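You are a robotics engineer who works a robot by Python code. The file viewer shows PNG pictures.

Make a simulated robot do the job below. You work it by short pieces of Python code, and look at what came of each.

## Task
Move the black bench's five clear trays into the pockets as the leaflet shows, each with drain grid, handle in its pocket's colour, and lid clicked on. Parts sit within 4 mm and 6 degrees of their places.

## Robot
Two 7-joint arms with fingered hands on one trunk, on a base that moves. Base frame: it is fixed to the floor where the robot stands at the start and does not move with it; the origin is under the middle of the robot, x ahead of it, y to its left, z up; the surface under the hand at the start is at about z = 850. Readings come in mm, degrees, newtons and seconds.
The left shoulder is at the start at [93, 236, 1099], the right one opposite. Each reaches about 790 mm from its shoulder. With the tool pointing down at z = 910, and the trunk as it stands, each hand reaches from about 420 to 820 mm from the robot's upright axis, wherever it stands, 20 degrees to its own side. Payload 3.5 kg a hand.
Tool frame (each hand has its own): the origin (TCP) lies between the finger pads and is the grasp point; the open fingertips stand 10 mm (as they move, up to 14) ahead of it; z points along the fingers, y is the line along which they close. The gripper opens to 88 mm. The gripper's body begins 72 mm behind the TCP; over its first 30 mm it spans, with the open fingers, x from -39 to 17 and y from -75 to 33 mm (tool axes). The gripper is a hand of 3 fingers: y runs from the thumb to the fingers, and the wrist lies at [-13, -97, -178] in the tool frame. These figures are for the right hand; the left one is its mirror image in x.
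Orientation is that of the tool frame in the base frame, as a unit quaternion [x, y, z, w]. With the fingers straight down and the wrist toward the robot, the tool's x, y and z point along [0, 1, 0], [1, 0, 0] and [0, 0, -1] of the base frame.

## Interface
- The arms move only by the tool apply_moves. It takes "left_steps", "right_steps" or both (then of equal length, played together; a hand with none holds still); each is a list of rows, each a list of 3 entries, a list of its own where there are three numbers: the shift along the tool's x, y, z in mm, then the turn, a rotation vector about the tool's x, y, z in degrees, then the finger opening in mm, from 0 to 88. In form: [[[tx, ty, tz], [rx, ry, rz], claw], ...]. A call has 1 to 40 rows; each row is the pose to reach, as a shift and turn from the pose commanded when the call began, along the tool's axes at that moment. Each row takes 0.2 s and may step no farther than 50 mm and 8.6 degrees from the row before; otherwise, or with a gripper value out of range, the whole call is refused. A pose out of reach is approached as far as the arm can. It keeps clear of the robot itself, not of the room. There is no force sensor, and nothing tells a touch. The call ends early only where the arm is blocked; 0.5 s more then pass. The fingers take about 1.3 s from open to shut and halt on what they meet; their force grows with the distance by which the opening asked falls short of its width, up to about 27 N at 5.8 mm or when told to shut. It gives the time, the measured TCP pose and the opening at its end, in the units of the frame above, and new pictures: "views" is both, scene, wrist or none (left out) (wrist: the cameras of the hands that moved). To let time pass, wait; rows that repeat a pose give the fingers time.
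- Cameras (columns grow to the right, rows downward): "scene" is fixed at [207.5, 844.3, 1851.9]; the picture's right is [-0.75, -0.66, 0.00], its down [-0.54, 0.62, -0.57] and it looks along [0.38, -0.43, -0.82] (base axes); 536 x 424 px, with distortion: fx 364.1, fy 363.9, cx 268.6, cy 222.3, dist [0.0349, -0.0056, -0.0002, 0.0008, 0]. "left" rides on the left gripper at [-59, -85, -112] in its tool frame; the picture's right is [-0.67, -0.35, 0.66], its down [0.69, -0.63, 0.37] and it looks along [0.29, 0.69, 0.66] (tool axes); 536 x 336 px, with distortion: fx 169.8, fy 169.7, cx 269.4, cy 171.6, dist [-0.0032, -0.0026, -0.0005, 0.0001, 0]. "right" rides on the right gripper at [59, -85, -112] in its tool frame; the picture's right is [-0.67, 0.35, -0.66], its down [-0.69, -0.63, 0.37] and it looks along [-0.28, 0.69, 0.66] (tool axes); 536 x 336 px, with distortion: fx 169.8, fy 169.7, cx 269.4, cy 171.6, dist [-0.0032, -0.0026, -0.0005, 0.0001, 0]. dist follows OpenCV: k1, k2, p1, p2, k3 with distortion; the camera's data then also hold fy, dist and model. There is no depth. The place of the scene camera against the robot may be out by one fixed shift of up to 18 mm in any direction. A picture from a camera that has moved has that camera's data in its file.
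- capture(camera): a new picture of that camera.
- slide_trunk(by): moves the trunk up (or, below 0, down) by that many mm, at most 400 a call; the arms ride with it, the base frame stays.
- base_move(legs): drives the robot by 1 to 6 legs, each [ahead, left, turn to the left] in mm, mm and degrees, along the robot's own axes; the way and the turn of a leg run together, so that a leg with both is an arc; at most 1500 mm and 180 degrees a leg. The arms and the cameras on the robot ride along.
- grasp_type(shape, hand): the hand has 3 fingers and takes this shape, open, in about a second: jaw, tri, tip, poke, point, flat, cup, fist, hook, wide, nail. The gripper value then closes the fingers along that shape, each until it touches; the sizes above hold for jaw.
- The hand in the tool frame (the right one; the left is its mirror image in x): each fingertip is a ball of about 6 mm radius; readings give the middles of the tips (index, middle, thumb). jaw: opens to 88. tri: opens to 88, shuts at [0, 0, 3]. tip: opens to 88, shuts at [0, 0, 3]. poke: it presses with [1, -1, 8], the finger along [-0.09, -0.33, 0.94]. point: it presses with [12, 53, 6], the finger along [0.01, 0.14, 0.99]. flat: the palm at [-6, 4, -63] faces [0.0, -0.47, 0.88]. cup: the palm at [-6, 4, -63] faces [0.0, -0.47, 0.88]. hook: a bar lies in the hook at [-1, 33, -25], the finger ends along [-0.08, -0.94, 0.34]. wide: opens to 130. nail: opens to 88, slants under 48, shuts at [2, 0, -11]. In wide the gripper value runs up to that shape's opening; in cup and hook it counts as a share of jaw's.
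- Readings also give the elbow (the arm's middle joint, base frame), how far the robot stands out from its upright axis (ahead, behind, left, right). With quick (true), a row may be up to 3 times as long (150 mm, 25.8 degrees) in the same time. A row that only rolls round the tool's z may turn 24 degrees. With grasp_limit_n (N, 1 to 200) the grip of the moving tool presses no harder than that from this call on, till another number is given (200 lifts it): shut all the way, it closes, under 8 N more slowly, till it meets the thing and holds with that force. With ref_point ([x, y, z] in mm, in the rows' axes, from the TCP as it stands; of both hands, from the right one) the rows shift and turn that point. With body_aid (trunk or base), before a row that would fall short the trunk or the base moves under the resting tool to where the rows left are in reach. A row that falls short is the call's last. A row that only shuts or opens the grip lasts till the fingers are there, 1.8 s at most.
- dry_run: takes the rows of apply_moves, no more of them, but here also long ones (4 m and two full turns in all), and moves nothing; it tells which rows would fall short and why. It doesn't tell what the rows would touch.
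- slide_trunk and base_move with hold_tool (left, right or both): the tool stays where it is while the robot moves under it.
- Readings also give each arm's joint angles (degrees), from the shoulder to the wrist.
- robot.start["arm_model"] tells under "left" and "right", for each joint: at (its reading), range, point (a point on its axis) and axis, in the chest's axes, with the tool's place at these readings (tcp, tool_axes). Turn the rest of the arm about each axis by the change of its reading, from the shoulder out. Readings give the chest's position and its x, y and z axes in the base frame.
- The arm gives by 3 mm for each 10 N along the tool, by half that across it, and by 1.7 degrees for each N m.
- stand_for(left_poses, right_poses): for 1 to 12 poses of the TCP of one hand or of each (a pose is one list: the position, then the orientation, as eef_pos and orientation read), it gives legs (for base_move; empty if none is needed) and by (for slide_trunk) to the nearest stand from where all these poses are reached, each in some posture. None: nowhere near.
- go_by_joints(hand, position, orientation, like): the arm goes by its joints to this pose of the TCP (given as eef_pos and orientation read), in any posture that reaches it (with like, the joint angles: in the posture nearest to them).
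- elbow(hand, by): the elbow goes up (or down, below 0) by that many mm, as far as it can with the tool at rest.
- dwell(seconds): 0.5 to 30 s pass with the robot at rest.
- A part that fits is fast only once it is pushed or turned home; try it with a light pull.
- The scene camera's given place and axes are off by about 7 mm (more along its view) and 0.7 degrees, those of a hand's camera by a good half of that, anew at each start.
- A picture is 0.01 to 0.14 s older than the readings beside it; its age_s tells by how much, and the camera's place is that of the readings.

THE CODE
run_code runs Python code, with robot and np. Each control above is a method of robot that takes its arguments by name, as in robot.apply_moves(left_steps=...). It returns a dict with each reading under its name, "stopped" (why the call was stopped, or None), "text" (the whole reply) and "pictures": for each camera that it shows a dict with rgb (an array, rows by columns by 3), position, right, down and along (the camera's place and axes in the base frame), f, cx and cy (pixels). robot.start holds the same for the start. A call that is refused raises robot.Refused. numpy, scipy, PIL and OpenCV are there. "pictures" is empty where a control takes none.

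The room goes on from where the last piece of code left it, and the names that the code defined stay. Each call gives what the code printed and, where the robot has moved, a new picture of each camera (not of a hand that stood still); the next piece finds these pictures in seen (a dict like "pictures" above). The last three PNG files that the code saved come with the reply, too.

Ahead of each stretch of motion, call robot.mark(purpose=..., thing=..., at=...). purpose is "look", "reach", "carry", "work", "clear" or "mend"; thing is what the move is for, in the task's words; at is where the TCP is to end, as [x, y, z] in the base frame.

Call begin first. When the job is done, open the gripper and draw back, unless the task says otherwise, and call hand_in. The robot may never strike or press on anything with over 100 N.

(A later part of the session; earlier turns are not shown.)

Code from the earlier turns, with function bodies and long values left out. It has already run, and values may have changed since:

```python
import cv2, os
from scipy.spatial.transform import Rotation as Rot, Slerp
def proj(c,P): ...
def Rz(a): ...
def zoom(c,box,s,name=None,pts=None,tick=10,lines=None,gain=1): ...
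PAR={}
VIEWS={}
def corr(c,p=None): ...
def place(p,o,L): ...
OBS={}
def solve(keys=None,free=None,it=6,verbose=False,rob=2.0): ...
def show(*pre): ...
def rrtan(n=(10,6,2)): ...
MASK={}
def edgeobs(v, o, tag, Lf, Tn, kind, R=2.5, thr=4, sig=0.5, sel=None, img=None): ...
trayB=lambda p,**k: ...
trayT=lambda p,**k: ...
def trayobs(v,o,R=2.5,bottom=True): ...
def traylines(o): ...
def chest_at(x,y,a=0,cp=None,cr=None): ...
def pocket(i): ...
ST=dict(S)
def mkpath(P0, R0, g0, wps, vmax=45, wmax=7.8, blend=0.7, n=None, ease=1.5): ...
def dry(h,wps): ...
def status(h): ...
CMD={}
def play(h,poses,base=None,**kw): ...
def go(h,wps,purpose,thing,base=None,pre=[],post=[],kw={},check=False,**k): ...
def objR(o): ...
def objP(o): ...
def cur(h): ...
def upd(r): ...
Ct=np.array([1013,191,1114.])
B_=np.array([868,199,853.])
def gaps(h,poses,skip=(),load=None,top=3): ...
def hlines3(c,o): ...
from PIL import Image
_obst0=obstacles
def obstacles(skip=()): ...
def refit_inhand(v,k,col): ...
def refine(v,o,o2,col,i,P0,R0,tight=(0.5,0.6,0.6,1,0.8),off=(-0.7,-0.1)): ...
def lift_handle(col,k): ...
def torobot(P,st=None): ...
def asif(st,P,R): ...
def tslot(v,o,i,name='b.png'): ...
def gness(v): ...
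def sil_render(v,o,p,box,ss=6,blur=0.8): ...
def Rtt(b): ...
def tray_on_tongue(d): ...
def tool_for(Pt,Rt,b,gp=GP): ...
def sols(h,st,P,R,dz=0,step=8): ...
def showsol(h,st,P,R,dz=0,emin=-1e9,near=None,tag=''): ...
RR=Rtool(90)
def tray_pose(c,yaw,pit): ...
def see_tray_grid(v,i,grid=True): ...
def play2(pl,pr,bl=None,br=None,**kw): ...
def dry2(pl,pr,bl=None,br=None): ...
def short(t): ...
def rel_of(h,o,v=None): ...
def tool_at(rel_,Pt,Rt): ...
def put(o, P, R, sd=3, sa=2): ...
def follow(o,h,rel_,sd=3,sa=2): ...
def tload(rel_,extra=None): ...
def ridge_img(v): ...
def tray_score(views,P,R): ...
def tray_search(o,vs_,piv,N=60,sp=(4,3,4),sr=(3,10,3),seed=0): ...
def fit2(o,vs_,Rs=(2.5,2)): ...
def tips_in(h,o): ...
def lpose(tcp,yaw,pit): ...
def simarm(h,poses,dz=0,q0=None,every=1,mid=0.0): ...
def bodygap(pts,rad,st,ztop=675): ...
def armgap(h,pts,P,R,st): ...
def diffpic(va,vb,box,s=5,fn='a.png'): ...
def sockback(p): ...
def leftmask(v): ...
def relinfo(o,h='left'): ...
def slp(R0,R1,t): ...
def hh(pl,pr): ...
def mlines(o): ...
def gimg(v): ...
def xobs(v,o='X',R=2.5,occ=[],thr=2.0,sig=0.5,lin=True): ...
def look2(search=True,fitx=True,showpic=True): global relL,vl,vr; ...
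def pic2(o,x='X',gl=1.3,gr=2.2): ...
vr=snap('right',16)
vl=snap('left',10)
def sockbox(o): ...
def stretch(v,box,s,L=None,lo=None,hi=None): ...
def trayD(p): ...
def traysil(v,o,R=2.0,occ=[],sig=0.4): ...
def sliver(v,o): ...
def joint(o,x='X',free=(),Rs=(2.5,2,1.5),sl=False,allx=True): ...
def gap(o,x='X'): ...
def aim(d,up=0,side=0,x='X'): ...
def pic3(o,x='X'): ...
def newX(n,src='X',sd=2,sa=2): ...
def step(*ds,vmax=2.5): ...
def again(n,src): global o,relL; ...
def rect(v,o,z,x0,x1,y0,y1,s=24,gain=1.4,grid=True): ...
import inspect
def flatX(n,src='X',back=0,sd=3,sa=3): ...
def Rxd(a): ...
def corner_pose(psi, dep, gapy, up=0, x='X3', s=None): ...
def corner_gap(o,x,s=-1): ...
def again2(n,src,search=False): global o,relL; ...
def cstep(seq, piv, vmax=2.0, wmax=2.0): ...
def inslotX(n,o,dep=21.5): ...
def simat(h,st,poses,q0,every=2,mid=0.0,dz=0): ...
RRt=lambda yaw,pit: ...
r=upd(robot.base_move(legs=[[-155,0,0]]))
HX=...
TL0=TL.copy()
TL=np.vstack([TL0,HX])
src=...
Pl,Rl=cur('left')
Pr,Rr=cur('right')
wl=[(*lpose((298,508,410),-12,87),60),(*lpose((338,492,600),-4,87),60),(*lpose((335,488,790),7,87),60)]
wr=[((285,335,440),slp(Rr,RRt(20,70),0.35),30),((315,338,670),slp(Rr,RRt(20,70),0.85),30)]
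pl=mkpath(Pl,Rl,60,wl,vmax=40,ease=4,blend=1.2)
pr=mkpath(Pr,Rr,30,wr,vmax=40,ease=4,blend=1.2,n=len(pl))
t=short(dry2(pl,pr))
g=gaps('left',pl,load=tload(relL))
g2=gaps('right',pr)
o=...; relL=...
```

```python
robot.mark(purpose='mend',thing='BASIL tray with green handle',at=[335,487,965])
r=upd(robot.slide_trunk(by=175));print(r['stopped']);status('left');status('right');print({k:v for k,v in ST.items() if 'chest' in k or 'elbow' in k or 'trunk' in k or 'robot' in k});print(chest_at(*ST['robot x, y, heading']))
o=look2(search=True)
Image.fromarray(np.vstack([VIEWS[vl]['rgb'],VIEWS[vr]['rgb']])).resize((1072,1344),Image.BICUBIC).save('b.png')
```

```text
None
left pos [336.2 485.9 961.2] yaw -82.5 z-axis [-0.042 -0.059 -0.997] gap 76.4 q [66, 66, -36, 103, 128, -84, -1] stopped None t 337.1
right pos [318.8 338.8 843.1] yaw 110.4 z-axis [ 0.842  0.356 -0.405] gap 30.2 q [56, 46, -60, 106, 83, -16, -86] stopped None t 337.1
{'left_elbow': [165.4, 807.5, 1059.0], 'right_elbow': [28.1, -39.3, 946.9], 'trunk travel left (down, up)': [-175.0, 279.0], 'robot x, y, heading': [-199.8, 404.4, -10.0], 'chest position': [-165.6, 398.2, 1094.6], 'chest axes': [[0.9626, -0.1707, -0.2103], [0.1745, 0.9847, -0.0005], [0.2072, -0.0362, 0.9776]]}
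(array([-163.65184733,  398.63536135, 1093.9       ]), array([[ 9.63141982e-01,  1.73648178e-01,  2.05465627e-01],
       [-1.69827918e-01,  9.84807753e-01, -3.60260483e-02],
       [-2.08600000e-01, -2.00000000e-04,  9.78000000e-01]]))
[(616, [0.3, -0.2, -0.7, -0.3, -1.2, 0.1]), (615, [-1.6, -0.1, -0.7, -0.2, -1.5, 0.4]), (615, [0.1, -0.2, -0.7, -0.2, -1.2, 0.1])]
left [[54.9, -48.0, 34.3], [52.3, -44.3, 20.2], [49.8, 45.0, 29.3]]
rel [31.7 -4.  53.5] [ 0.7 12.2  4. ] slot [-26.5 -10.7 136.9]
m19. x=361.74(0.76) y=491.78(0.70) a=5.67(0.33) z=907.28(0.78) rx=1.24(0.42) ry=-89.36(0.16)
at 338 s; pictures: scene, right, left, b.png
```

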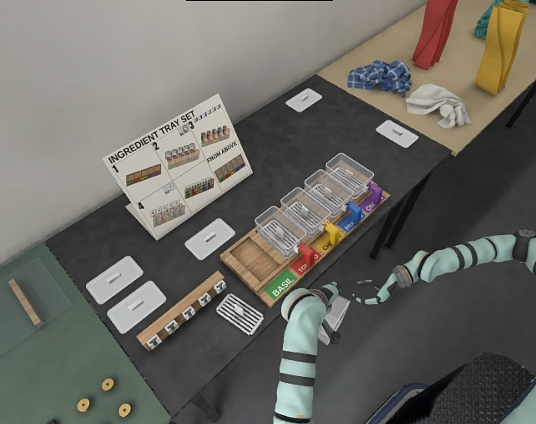

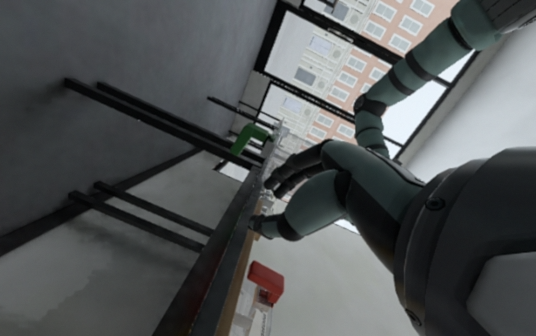

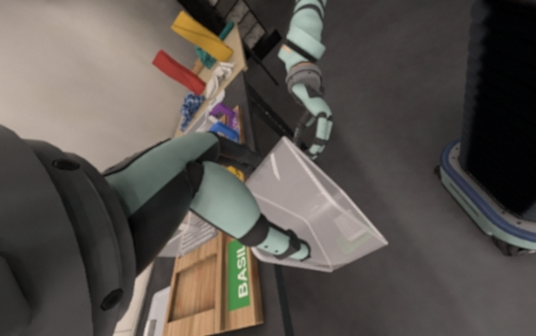

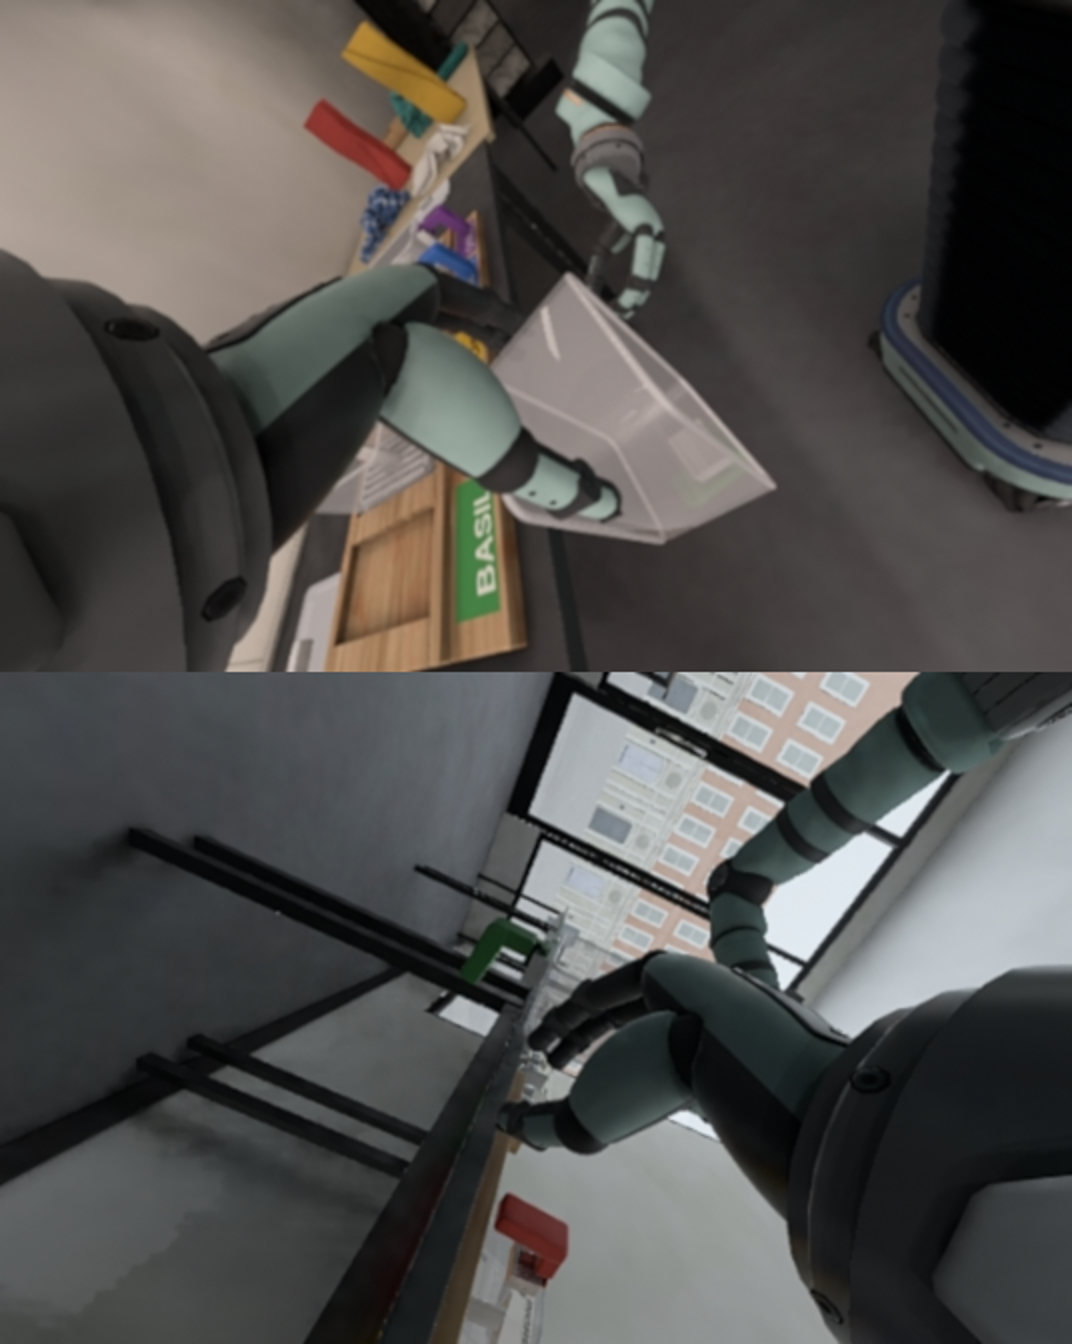

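```python
S0=np.array([67,360,-8.]);GR_=np.array([-34,0,58.])
def traypose_from_left(P,R): return P+R@relL[0],R@relL[1]
def right_for(Pt,Rt,back=0,g=GR_): return Pt+Rt@(g+[0,0,back]),Rt@RR
HL=lpose((590,447,1160),20,88);Pt,Rt=traypose_from_left(*HL);HR=right_for(Pt,Rt);HR0=right_for(Pt,Rt,45)
print(HR[0].round(),HR0[0].round())
Pl,Rl=cur('left');Pr,Rr=cur('right')
l1=asif(S0,*HL);r1=asif(S0,*HR0);print(l1[0].round(),r1[0].round())
pl=mkpath(Pl,Rl,60,[(*l1,60)],vmax=35,ease=3);pr=mkpath(Pr,Rr,30,[(np.array([285,375,1000.]),slp(Rr,r1[1],0.7),70),(*r1,110)],vmax=35,ease=3,blend=1.5);n=max(len(pl),len(pr))
pl=mkpath(Pl,Rl,60,[(*l1,60)],vmax=35,ease=3,n=n);print(n,hh(pl,pr),short(dry2(pl,pr)))
ql=simarm('left',pl,every=3,mid=0.03);qr=simarm('right',pr,every=3,mid=0.03)
print('-- turn');
def both(c,yaw,pit):
    R=Rz(yaw)@Rot.from_euler('y',-pit,degrees=True).as_matrix();P=np.array(c,float)-R@GR_;return tool_at(relL,P,R),right_for(P,R)
seq=[both(HR[0]+(np.array([545,440,1050.])-HR[0])*t,20+(14-20)*t,88-48*t) for t in np.linspace(0,1,7)]
ql=simat('left',S0,[(*s[0],60) for s in seq],ql,every=1,mid=0.03);qr=simat('right',S0,[(*s[1],60) for s in seq],qr,every=1,mid=0.03)
print('-- place');Pq=np.array([*pocket(1)[:2],871.2]);Rq=Rz(-4.4)
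pp=mkpath(*seq[-1][1],60,[(*right_for(Pq+[0,0,110],Rq),60),(*right_for(Pq,Rq),60)]);qr=simat('right',S0,pp,qr,every=2,mid=0.03)
```

```text
[ 560.  437. 1072.] [ 518.  422. 1074.]
[ 326.  473. 1160.] [ 253.  450. 1074.]
11 [70, 65, 55, 40, 29, 21, 26, 25, 24, 26, 29] every row is in reach
0 [333, 487, 967] e0 [67, 66, -36, 102, 128, -85, 0] elbow [165, 808, 1058] wrist [340, 595, 1138]
3 [331, 483, 1024] e0 [74, 68, -36, 102, 133, -88, 8] elbow [171, 805, 1089] wrist [332, 592, 1195]
6 [328, 477, 1098] e0 [85, 69, -37, 99, 138, -94, 18] elbow [177, 794, 1131] wrist [323, 588, 1268]
9 [326, 473, 1156] e0 [95, 69, -39, 94, 142, -100, 26] elbow [181, 781, 1164] wrist [315, 584, 1325]
10 [326, 473, 1160] e0 [95, 69, -39, 93, 143, -100, 26] elbow [181, 779, 1166] wrist [314, 584, 1330]
0 [315, 338, 850] e0 [57, 46, -60, 107, 82, -15, -85] elbow [27, -40, 949] wrist [203, 185, 923]
3 [300, 357, 926] e0 [53, 43, -49, 118, 59, -27, -62] elbow [21, -31, 931] wrist [176, 205, 981]
6 [278, 392, 1016] e0 [56, 35, -42, 127, 47, -43, -48] elbow [46, 4, 923] wrist [144, 244, 1049]
9 [255, 446, 1070] e0 [63, 24, -44, 129, 39, -57, -36] elbow [84, 61, 932] wrist [116, 299, 1090]
10 [253, 450, 1074] e0 [64, 24, -44, 129, 38, -57, -35] elbow [88, 64, 936] wrist [114, 303, 1093]
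-- turn
0 [590, 447, 1160] e0 [95, 69, -39, 94, 143, -100, 27] elbow [436, 749, 1166] wrist [575, 557, 1330]
1 [599, 451, 1151] e0 [94, 66, -39, 87, 149, -103, 26] elbow [443, 742, 1156] wrist [608, 569, 1316]
2 [607, 454, 1141] e0 [92, 64, -39, 80, 155, -108, 26] elbow [451, 733, 1144] wrist [639, 579, 1297]
3 [614, 457, 1129] e0 [90, 60, -38, 73, 161, -113, 28] elbow [459, 721, 1130] wrist [669, 587, 1274]
4 [621, 458, 1115] e2 [85, 52, -27, 66, 163, -126, 37] elbow [473, 697, 1098] wrist [696, 593, 1247]
5 [626, 460, 1101] e18 [82, 43, -14, 59, 163, -142, 51] elbow [482, 665, 1069] wrist [720, 598, 1216]
6 [629, 460, 1085] e51 [82, 41, -14, 52, 163, -149, 56] elbow [484, 655, 1062] wrist [740, 603, 1183]
0 [560, 437, 1072] e0 [68, 23, -46, 119, 38, -49, -38] elbow [381, 38, 953] wrist [427, 285, 1091]
1 [558, 438, 1068] e0 [73, 24, -46, 119, 46, -58, -31] elbow [393, 39, 975] wrist [426, 290, 1112]
2 [555, 438, 1065] e0 [77, 25, -46, 118, 55, -64, -24] elbow [404, 41, 999] wrist [428, 295, 1132]
3 [553, 439, 1061] e0 [82, 26, -47, 116, 63, -68, -18] elbow [412, 43, 1025] wrist [433, 301, 1150]
4 [550, 439, 1057] e0 [87, 27, -49, 113, 72, -71, -14] elbow [418, 46, 1050] wrist [442, 307, 1167]
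5 [548, 440, 1054] e0 [91, 28, -50, 109, 82, -72, -11] elbow [423, 50, 1073] wrist [453, 314, 1182]
6 [545, 440, 1050] e0 [95, 28, -51, 104, 91, -74, -9] elbow [425, 56, 1091] wrist [467, 321, 1194]
-- place
0 [546, 442, 1049] e0 [96, 27, -52, 103, 93, -74, -8] elbow [426, 59, 1097] wrist [472, 324, 1197]
2 [555, 454, 1046] e0 [100, 23, -54, 91, 103, -77, -3] elbow [430, 85, 1114] wrist [505, 346, 1210]
4 [563, 466, 1042] e0 [103, 18, -53, 77, 113, -84, 2] elbow [431, 118, 1120] wrist [542, 365, 1217]
6 [570, 476, 1026] e0 [103, 12, -50, 65, 119, -90, 5] elbow [430, 148, 1111] wrist [575, 378, 1204]
8 [570, 476, 943] e0 [93, 10, -52, 68, 109, -84, 2] elbow [426, 142, 1054] wrist [575, 378, 1121]
9 [570, 476, 929] e0 [91, 9, -52, 68, 107, -84, 1] elbow [424, 142, 1044] wrist [575, 378, 1107]
at 338 s; pictures: scene
```

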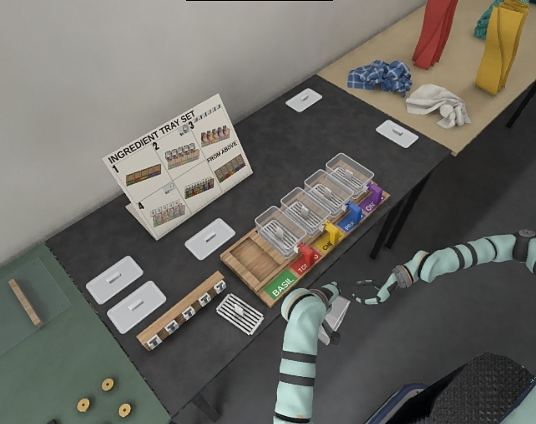

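```python
HL=lpose((595,449,1165),20,88);Pt,Rt=traypose_from_left(*HL);HR0=right_for(Pt,Rt,55)
Pl,Rl=cur('left');Pr,Rr=cur('right')
l1=asif(S0,*HL);r1=asif(S0,*HR0);print(l1[0].round(),r1[0].round())
pr=mkpath(Pr,Rr,30,[(np.array([262,372,1000.]),slp(Rr,r1[1],0.7),80),(*r1,112)],vmax=35,ease=3,blend=1.5)
pl=mkpath(Pl,Rl,60,[(*l1,60)],vmax=35,ease=4,n=len(pr));n=max(len(pl),len(pr));t=short(dry2(pl,pr));print(n,hh(pl,pr),t)
g=gaps('left',pl,load=tload(relL));g2=gaps('right',pr);print(g,g2)
if 'every row' in t and g[0][1][0]>15 and g2[0][1][0]>20 and min(hh(pl,pr))>20:
    robot.mark(purpose='mend',thing='BASIL tray with green handle',at=[float(x) for x in l1[0].round()])
    play2(pl,pr);print(ST['left_elbow'],ST['right_elbow'])
    o=look2(search=True)
    Image.fromarray(np.vstack([VIEWS[vl]['rgb'],VIEWS[vr]['rgb']])).resize((1072,1344),Image.BICUBIC).save('b.png')
```

```text
[ 331.  475. 1165.] [ 249.  449. 1079.]
11 [71, 67, 55, 44, 39, 41, 47, 42, 38, 37, 38] every row is in reach
[('bench', (np.float64(56.5), 1, 18)), ('rack', (np.float64(94.6), 1, 24)), ('J2', (np.float64(106.9), 5, 18))] [('bench', (np.float64(84.0), 0, 8)), ('rack', (np.float64(122.6), 0, 8)), ('J3', (np.float64(130.1), 0, 8))]
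left pos [ 332.4  476.4 1166.4] yaw -70.6 z-axis [-0.044 -0.097 -0.994] gap 76.6 q [97, 69, -41, 92, 144, -100, 25] stopped None t 341.0
right pos [ 249.5  450.3 1079.7] yaw 108.2 z-axis [ 0.949  0.313 -0.037] gap 112.3 q [61, 19, -40, 130, 42, -63, -40] stopped None t 341.0
[177.5, 780.0, 1172.8] [79.3, 83.5, 918.5]
[(558, [-0.5, 0.0, -0.9, 0.3, -3.3, -1.3]), (558, [-0.5, 0.0, -0.8, 0.3, -3.3, -1.4]), (558, [-0.3, 0.1, -0.8, 0.3, -3.3, -1.3])]
left [[57.4, -46.9, 34.1], [54.0, -44.7, 20.8], [49.7, 44.8, 30.8]]
rel [35.3 -5.7 52.6] [ 0.4 15.6  5.3] slot [-17.8 -14.2 139.1]
m20. x=360.76(0.67) y=488.46(0.69) a=17.55(0.35) z=1110.31(0.79) rx=1.29(0.45) ry=-91.35(0.16)
at 341 s; pictures: scene, right, left, b.png
```

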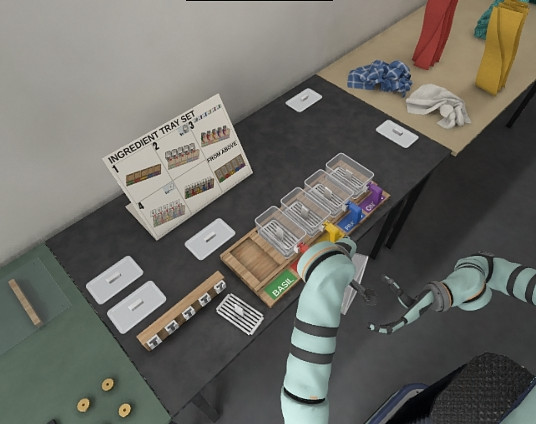

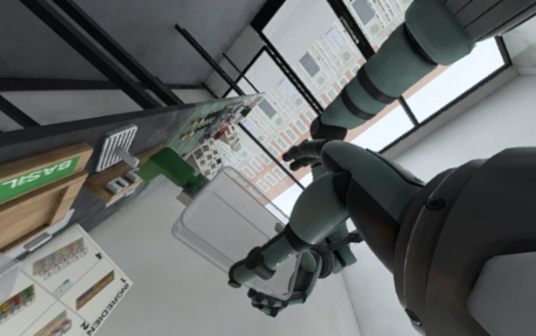

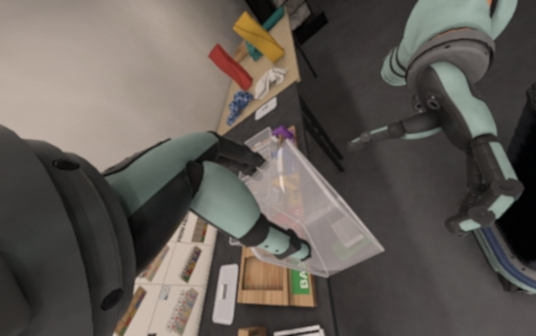

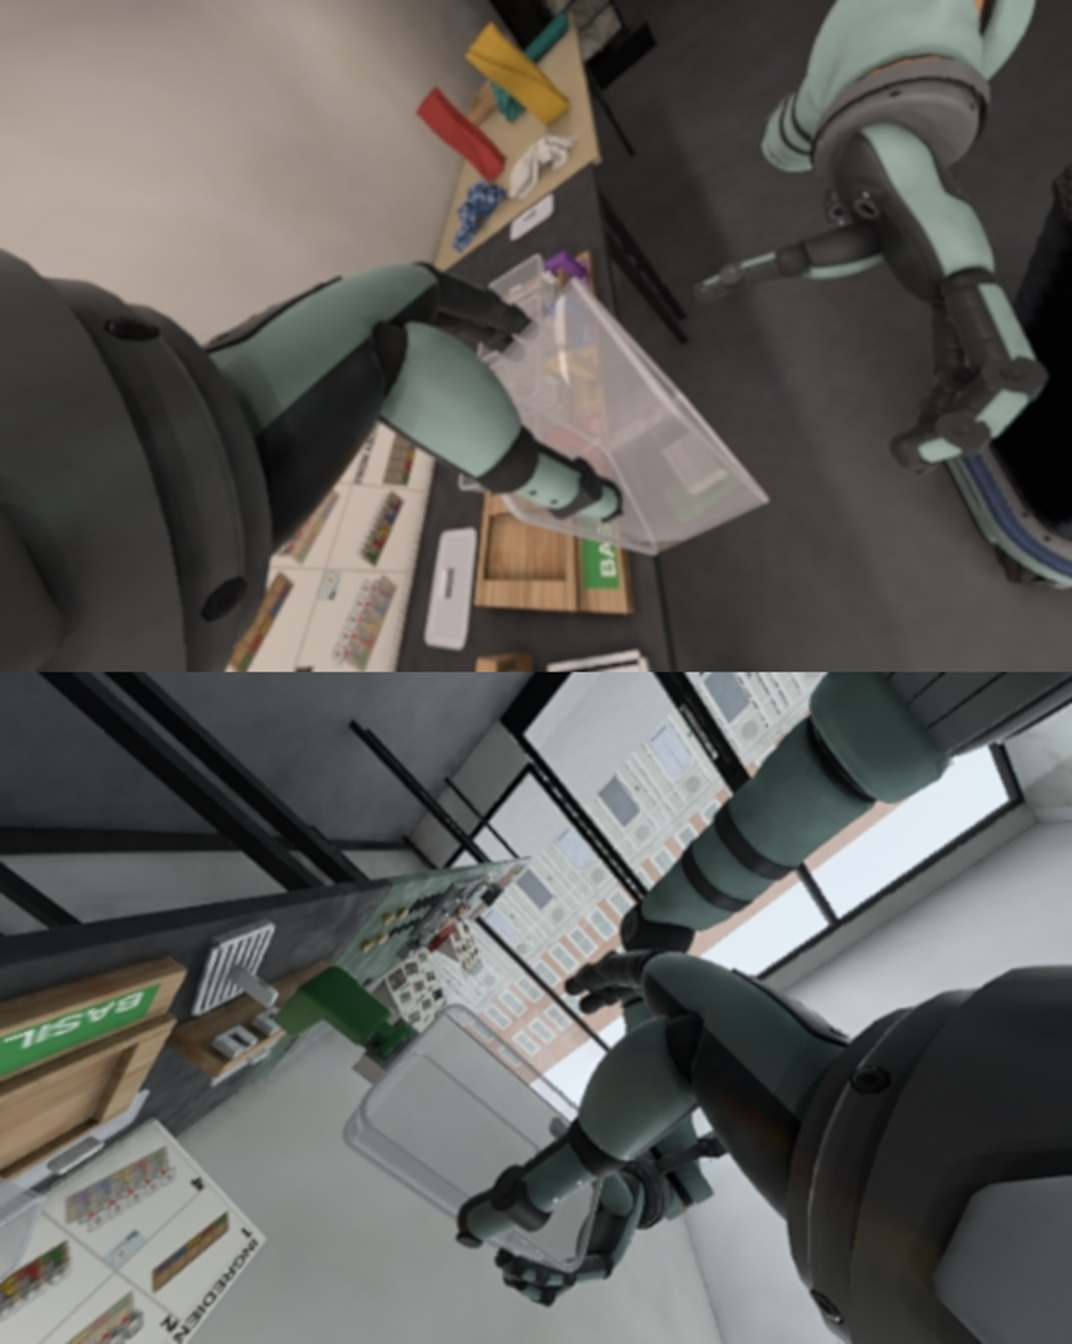

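```python
def rightmask_ok(v): pass
fit2(o,[vl,vr]);relL=relinfo(o);tips_in('left',o);tips_in('right',o)
inslotX('XD',o)
def pic2(o,x=None):
    out=[]
    for v in (vl,vr):
        c=corr(v);u=proj(c,place(PAR,o,[-20,0,35])).astype(int);r=100;box=(max(u[0]-r,0),max(u[1]-r,0),max(u[0]-r,0)+2*r,max(u[1]-r,0)+2*r)
        if box[3]>336: box=(box[0],136,box[2],336)
        L=traylines(o)[:2]+sockbox(o)+(hlines3(c,x) if x else [])
        out.append(np.asarray(zoom(c,box,4,lines=L,tick=0)).astype(np.uint8))
    Image.fromarray(np.hstack(out)).save('a.png')
pic2(o,'XD')
```

```text
m20. x=359.92(0.50) y=488.37(0.51) a=17.53(0.27) z=1110.12(0.58) rx=1.69(0.32) ry=-91.08(0.14)
l170. t0=-0.21(0.51) r0=0.02(0.13) t1=-0.52(0.52) r1=-0.04(0.12) t2=0.03(0.48) r2=0.20(0.14)
r171. t0=-0.51(0.53) r0=0.07(0.12) t1=-0.19(0.53) r1=0.10(0.12) t2=0.17(0.47) r2=0.16(0.13)
rel [35.3 -5.7 52.5] [ 0.3 15.5  5.5] slot [-17.9 -14.4 138.9]
left [[57.4, -46.6, 34.2], [54.0, -44.5, 21.0], [49.3, 45.0, 30.7]]
right [[-31.9, 61.3, 122.1], [-16.3, 60.3, 119.2], [-24.2, -62.7, 123.8]]
at 341 s; pictures: a.png
```

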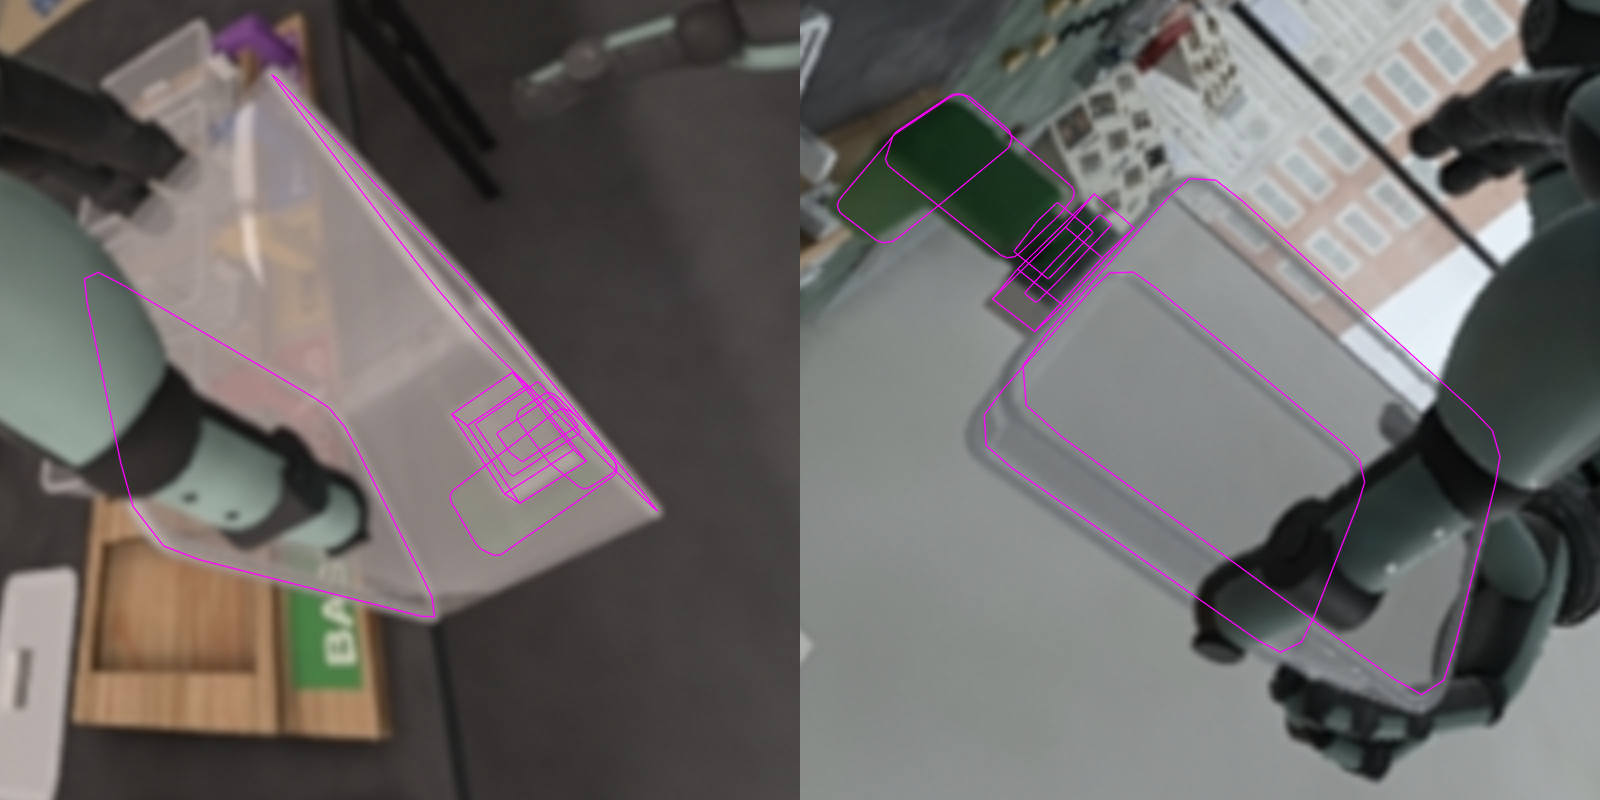

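```python
print(ST['left_fingertips'])
tz_=np.mean(np.array(ST['left_fingertips'])[:,2]);GR_=np.array([-35,-0.7,51.5+tz_]);print(GR_)
Pt,Rt=objP(o),objR(o);Ga=right_for(Pt,Rt,22,GR_);Gb=right_for(Pt,Rt,0,GR_)
P0,R0=cur('right');w=[(*Ga,108),(*Gb,102)]
ps=mkpath(P0,R0,112,w,vmax=20,wmax=3,ease=1.5);print(len(ps),dry('right',ps),hh([(*cur('left'),60)]*len(ps),ps))
go('right',w,'mend','BASIL tray with green handle',vmax=20,wmax=3,ease=1.5)
o=look2(search=False);fit2(o,[vl,vr]);relL=relinfo(o);tips_in('left',o);tips_in('right',o);inslotX('XD',o);pic2(o,'XD')
```

```text
[[-4.7, 45.5, 3.3], [8.8, 43.3, 5.2], [0.3, -46.4, 2.2]]
[-35.          -0.7         55.06666667]
5 every row is in reach [36, 21, 10, 3, 1]
right pos [ 306.7  470.6 1071.2] yaw 108.7 z-axis [0.947 0.319 0.019] gap 106.0 q [63, 17, -41, 116, 39, -47, -50] stopped None t 342.5
left [[57.5, -46.8, 34.1], [54.1, -44.7, 20.8], [49.5, 44.8, 30.5]]
rel [35.1 -5.9 52.6] [ 0.2 15.5  5.4] slot [-18.1 -14.5 139.1]
m21. x=360.40(0.67) y=488.56(0.68) a=17.55(0.35) z=1110.29(0.80) rx=1.53(0.45) ry=-91.27(0.16)
m21. x=359.77(0.47) y=489.05(0.49) a=17.46(0.24) z=1109.99(0.53) rx=2.30(0.29) ry=-91.18(0.13)
l172. t0=0.06(0.51) r0=0.19(0.12) t1=-0.50(0.51) r1=0.03(0.12) t2=0.05(0.47) r2=0.12(0.13)
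r173. t0=-0.42(0.51) r0=0.06(0.12) t1=0.08(0.51) r1=0.30(0.12) t2=0.51(0.46) r2=0.12(0.13)
rel [35.1 -6.  52.5] [-0.  15.5  5.8] slot [-18.2 -14.9 138.9]
left [[57.6, -46.5, 34.2], [54.2, -44.4, 21.0], [49.1, 45.1, 30.4]]
right [[-42.3, 55.7, 58.1], [-28.7, 54.3, 57.3], [-36.3, -58.7, 60.1]]
at 342 s; pictures: scene, right, a.png
```

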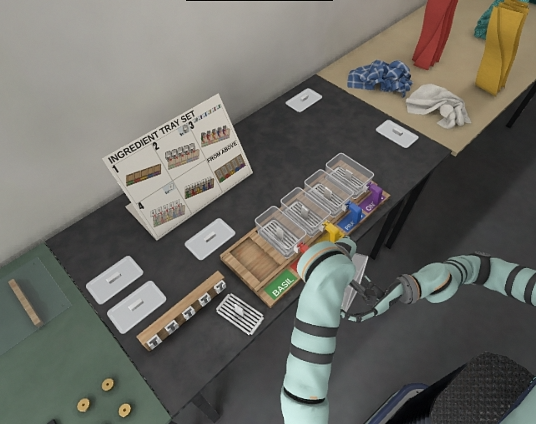

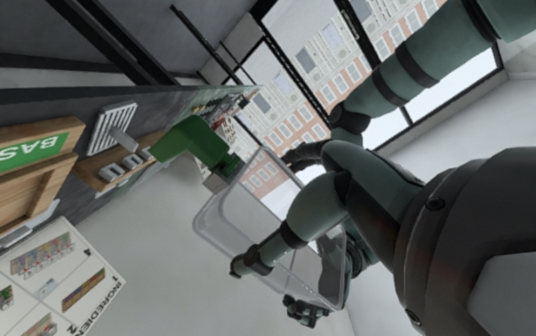

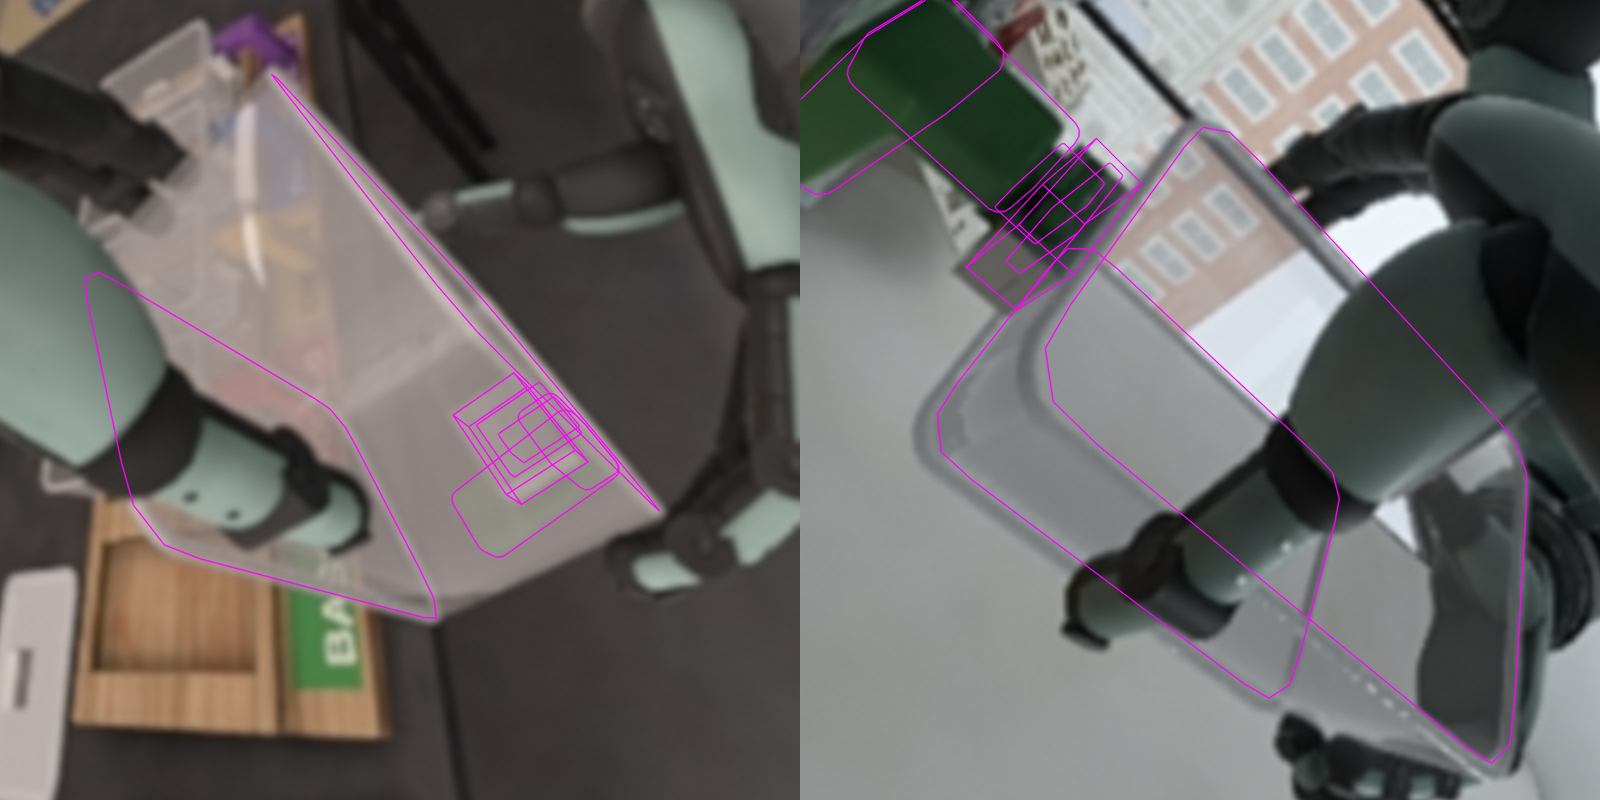

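```python
Pc,Rc=CMD['right'];robot.mark(purpose='mend',thing='BASIL tray with green handle',at=[float(x) for x in Pc.round(1)])
play('right',[(Pc,Rc,60)],CMD['right'],grasp_limit_n=24);status('right');print(ST['right_fingertips'])
o=look2(search=False);fit2(o,[vl]);relL=relinfo(o);tips_in('left',o);tips_in('right',o);inslotX('XD',o);pic2(o,'XD')
```

```text
right pos [ 306.6  470.4 1070.9] yaw 108.6 z-axis [0.948 0.318 0.018] gap 78.6 q [63, 18, -41, 116, 39, -47, -50] stopped None t 343.8
[[5.1, 47.8, 2.0], [-10.0, 45.7, 2.7], [-0.5, -49.7, 1.5]]
left [[57.7, -46.9, 34.8], [53.9, -45.0, 21.7], [49.1, 44.6, 30.5]]
rel [37.  -6.6 51.2] [-0.4 17.4  5.7] slot [-13.4 -15.2 139.3]
m22. x=364.10(0.69) y=487.83(0.75) a=17.92(0.38) z=1111.83(0.86) rx=2.13(0.52) ry=-93.20(0.18)
m22. x=364.09(0.68) y=487.79(0.74) a=18.50(0.38) z=1113.22(0.83) rx=1.54(0.50) ry=-93.64(0.17)
l174. t0=0.20(0.60) r0=0.01(0.14) t1=-0.01(0.61) r1=-0.05(0.14) t2=-0.62(0.59) r2=0.01(0.15)
rel [36.9 -6.5 49.7] [-0.5 17.8  5.3] slot [-12.9 -14.3 138.3]
left [[56.2, -47.1, 34.7], [52.3, -45.2, 21.5], [48.1, 44.4, 30.0]]
right [[-43.3, 48.7, 60.6], [-28.3, 46.5, 59.2], [-37.9, -48.8, 62.4]]
at 344 s; pictures: scene, right, a.png
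```

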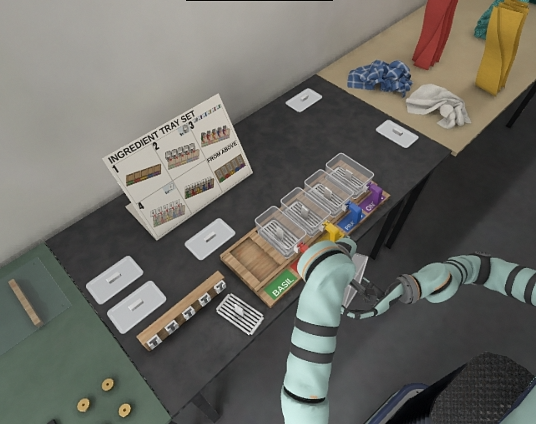

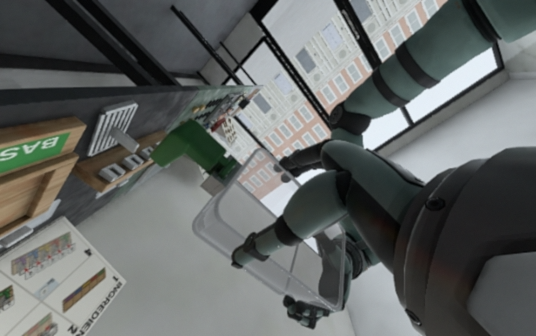

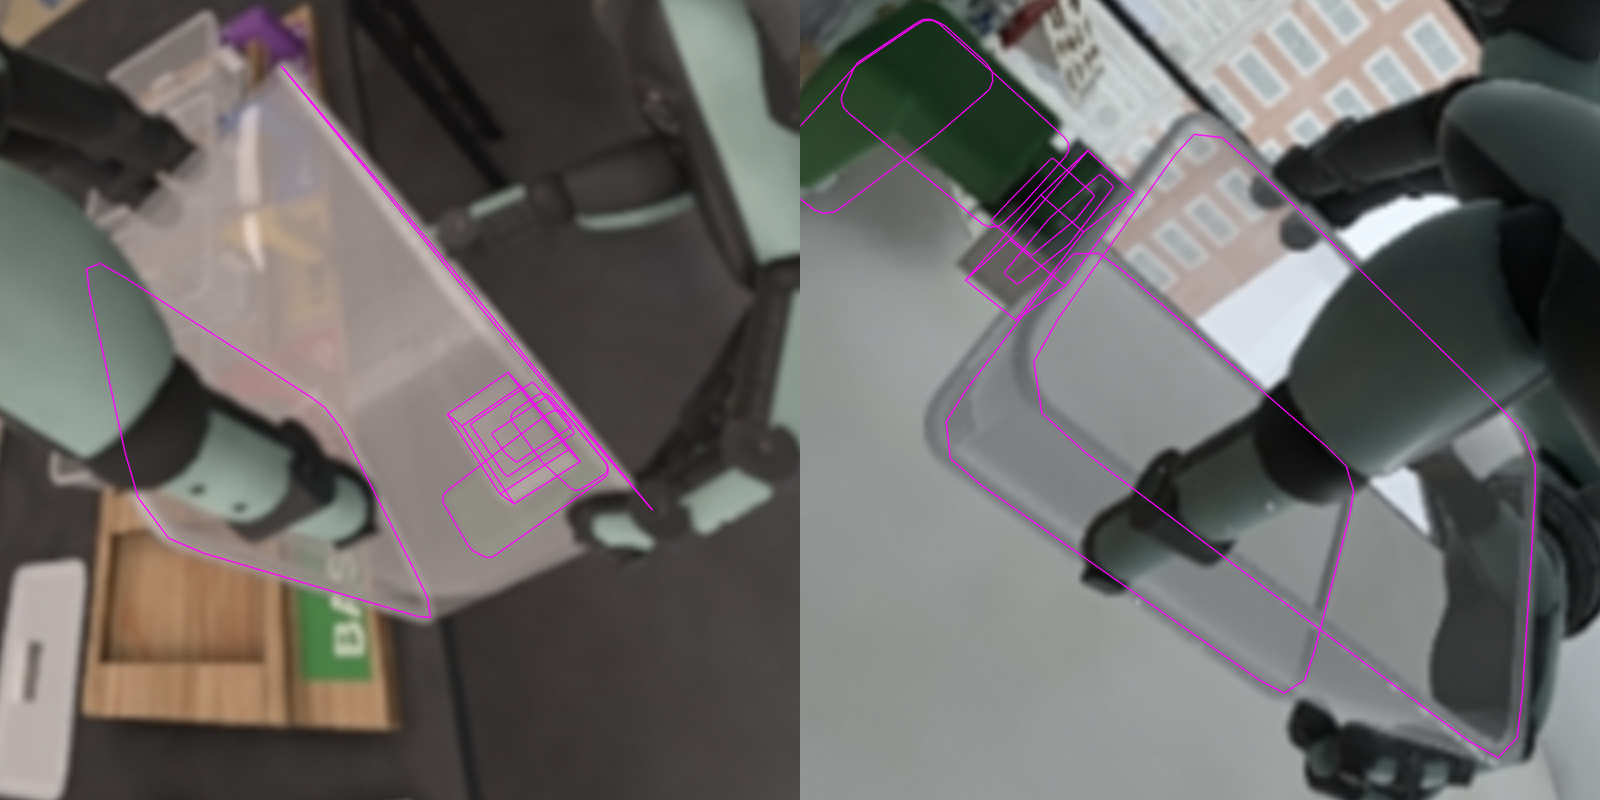

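```python
Image.fromarray(stretch(vr,(180,120,360,330),6,None)).save('a.png')
```

```text
at 344 s; pictures: a.png
```

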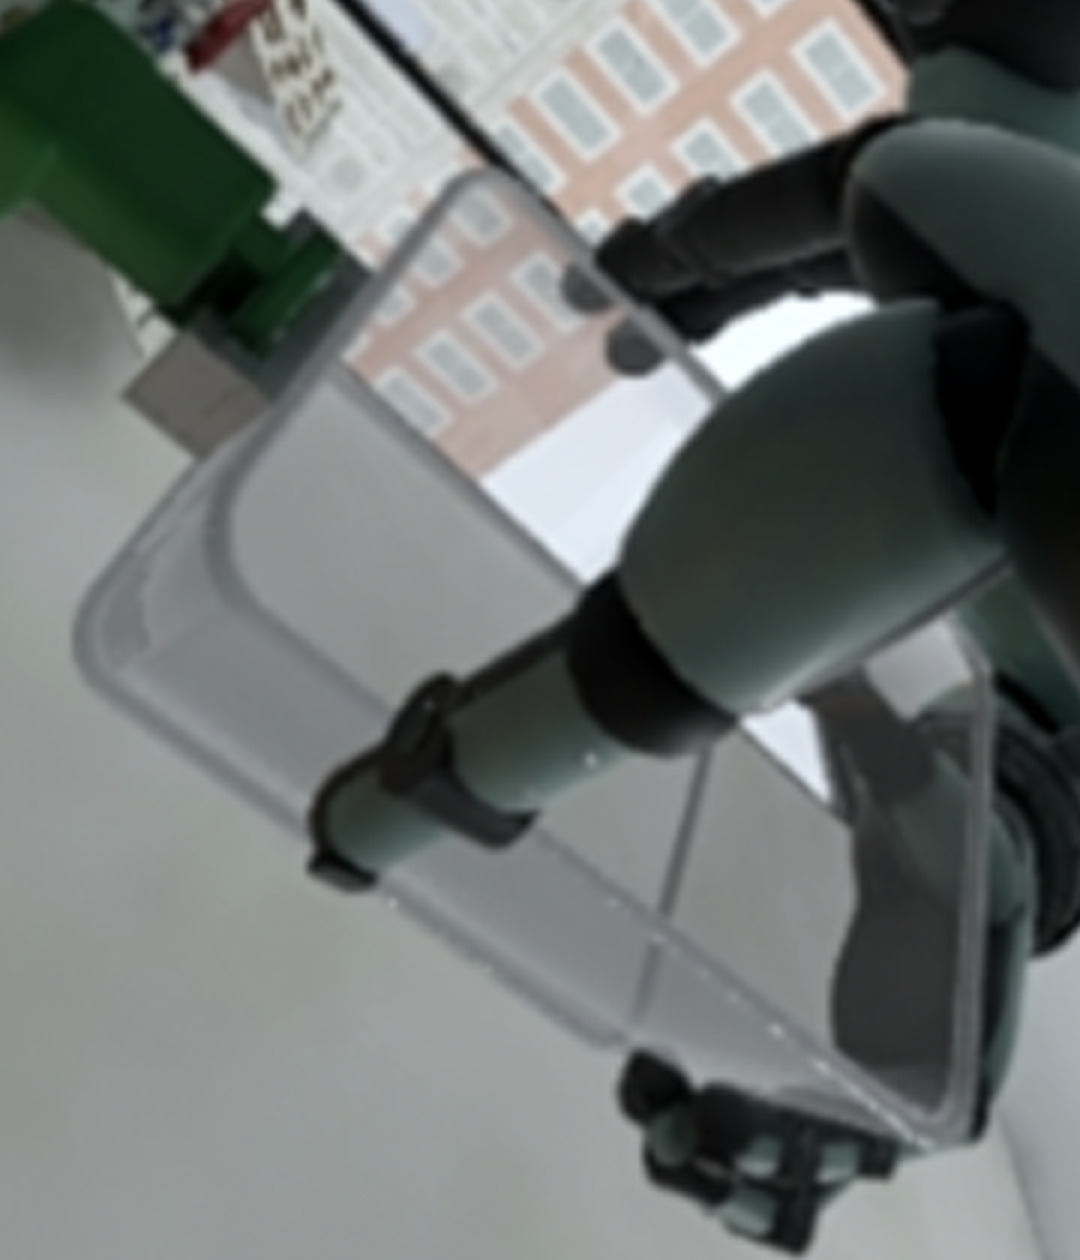

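```python
def rightmask(v):
    m=np.zeros((336,536),np.uint8)
    cv2.fillPoly(m,[np.int32([(536,120),(321,128),(276,155),(276,168),(296,178),(299,186),(281,210),(272,222),(250,230),(229,253),(229,268),(243,272),(270,264),(304,244),(343,222),(536,336)])],1);MASK[v]=m>0
rightmask(vr)
for R_ in (4,3,2):
    trayobs(vl,o,2);edgeobs(vr,o,'top',trayT,rrtan(),'valley',R_,thr=2.5);edgeobs(vr,o,'bot',trayB,rrtan(),'valley',R_,thr=2.5)
    solve(keys=[k for k in OBS if k[0] in (vl,vr)],free=lambda n:n.split('.')[0] in [o,vl,vr],it=3)
show(o+'.',vl+'.',vr+'.');print({k[2]+k[0]:(len(OBS[k](PAR)),round(float(np.median(np.abs(OBS[k](PAR)))),2)) for k in OBS if k[0] in (vl,vr) and len(k)==3})
relL=relinfo(o);tips_in('left',o);tips_in('right',o);inslotX('XD',o);pic2(o,'XD')
```

```text
m22. x=362.25(0.48) y=486.72(0.52) a=17.94(0.24) z=1112.07(0.56) rx=1.80(0.30) ry=-93.37(0.14)
l174. t0=1.20(0.52) r0=-0.16(0.12) t1=-0.66(0.52) r1=-0.31(0.12) t2=-0.49(0.49) r2=0.04(0.13)
r175. t0=-0.67(0.52) r0=-0.06(0.12) t1=0.59(0.52) r1=0.01(0.12) t2=1.33(0.47) r2=-0.03(0.13)
{'topl174': (36, 0.83), 'botl174': (19, 0.4), 'topr175': (20, 0.56), 'botr175': (20, 0.86)}
rel [36.9 -6.4 50. ] [-0.4 17.8  5.4] slot [-12.9 -14.6 138.6]
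left [[56.6, -47.1, 34.5], [52.7, -45.2, 21.4], [48.4, 44.5, 30.2]]
right [[-42.6, 49.0, 57.1], [-27.6, 46.9, 55.7], [-36.9, -48.5, 58.2]]
at 344 s; pictures: a.png
```

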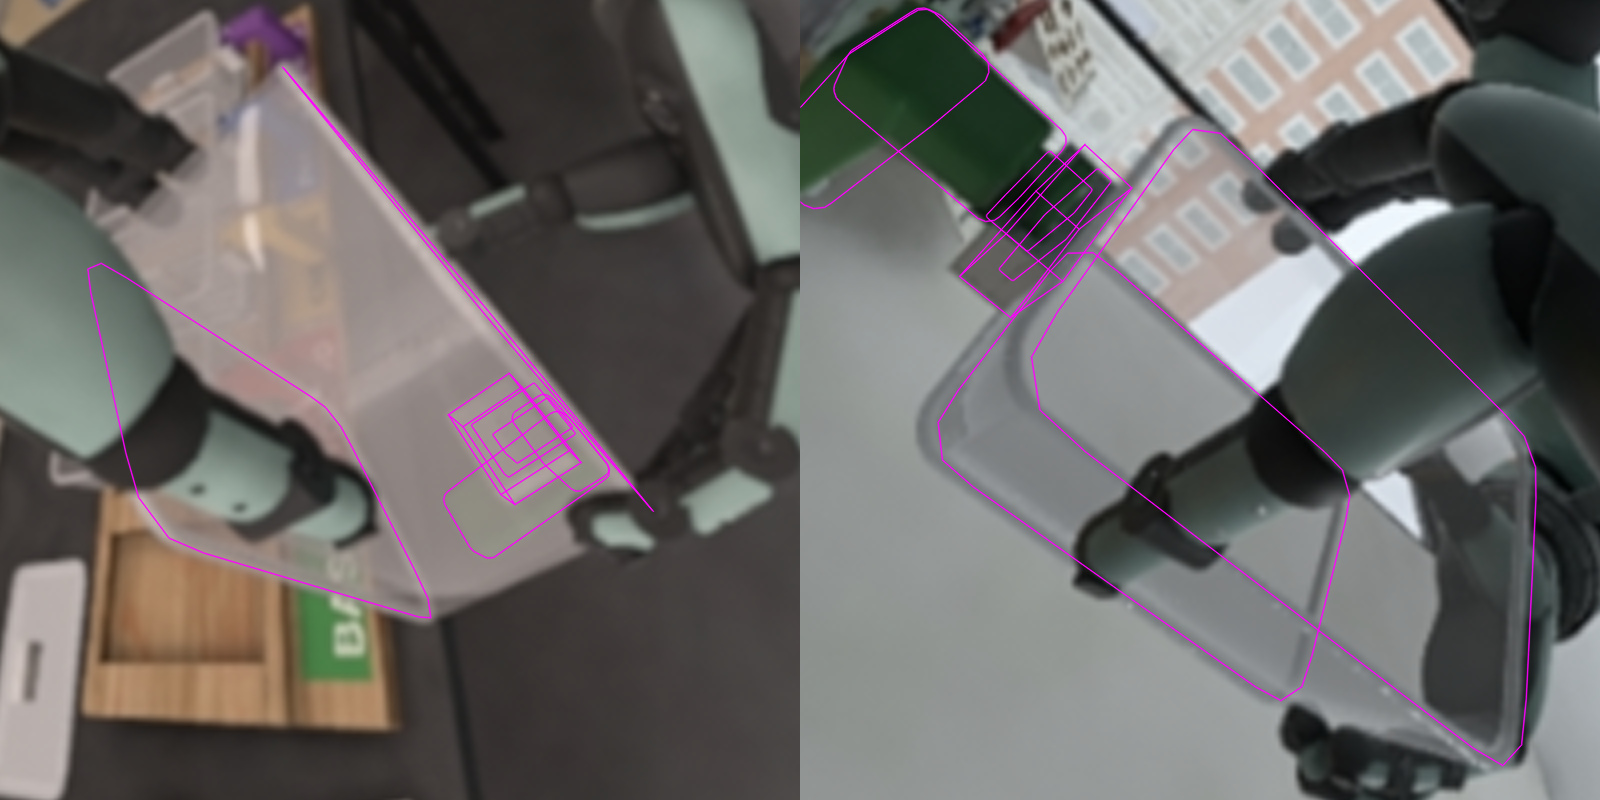

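```python
NN=[0]
def fitR(v,src=None,rel_=None,kind='valley',Rs=(5,4,3,2),dx=(0,0,0),thr=2.5,sd=4):
    NN[0]+=1;n=f'n{NN[0]}'
    for k in [k for k in OBS if k[0]==v and len(k)==3]: OBS.pop(k)
    for i in range(3): PAR[f'{v}.t{i}']=0.;PAR[f'{v}.r{i}']=0.
    if src: put(n,place(PAR,src,dx),objR(src),sd,3)
    else: follow(n,'right',rel_,sd,3)
    for R_ in Rs:
        edgeobs(v,n,'top',trayT,rrtan(),kind,R_,thr=thr);edgeobs(v,n,'bot',trayB,rrtan(),kind,R_,thr=thr)
        solve(keys=[k for k in OBS if k[0]==v],free=lambda q:q.split('.')[0]==n,it=4)
    show(n+'.');print({k[2]:(len(OBS[k](PAR)),round(float(np.median(np.abs(OBS[k](PAR)))),2)) for k in OBS if k[0]==v and len(k)==3});tips_in('right',n);return n
def pic1(v,o,x=None,box=(130,100,370,336),s=5,fn='a.png'):
    c=corr(v);L=traylines(o)[:2]+sockbox(o)+(hlines3(c,x) if x else []);Image.fromarray(np.asarray(zoom(c,box,s,lines=L,tick=0)).astype(np.uint8)).save(fn)
n1=fitR(vr,o,dx=(-1.5,-1.5,0));inslotX('XE',n1);pic1(vr,n1,'XE');print((objR(o).T@(objP(n1)-objP(o))).round(1))
```

```text
n1. x=359.37(0.22) y=484.07(0.23) a=17.32(0.23) z=1107.78(0.24) rx=2.24(0.26) ry=-93.32(0.16)
{'top': (27, 0.52), 'bot': (27, 0.89)}
right [[-38.9, 49.7, 55.0], [-23.9, 47.7, 53.7], [-32.8, -47.7, 55.6]]
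[-4.  -1.6  3.8]
at 344 s; pictures: a.png
```

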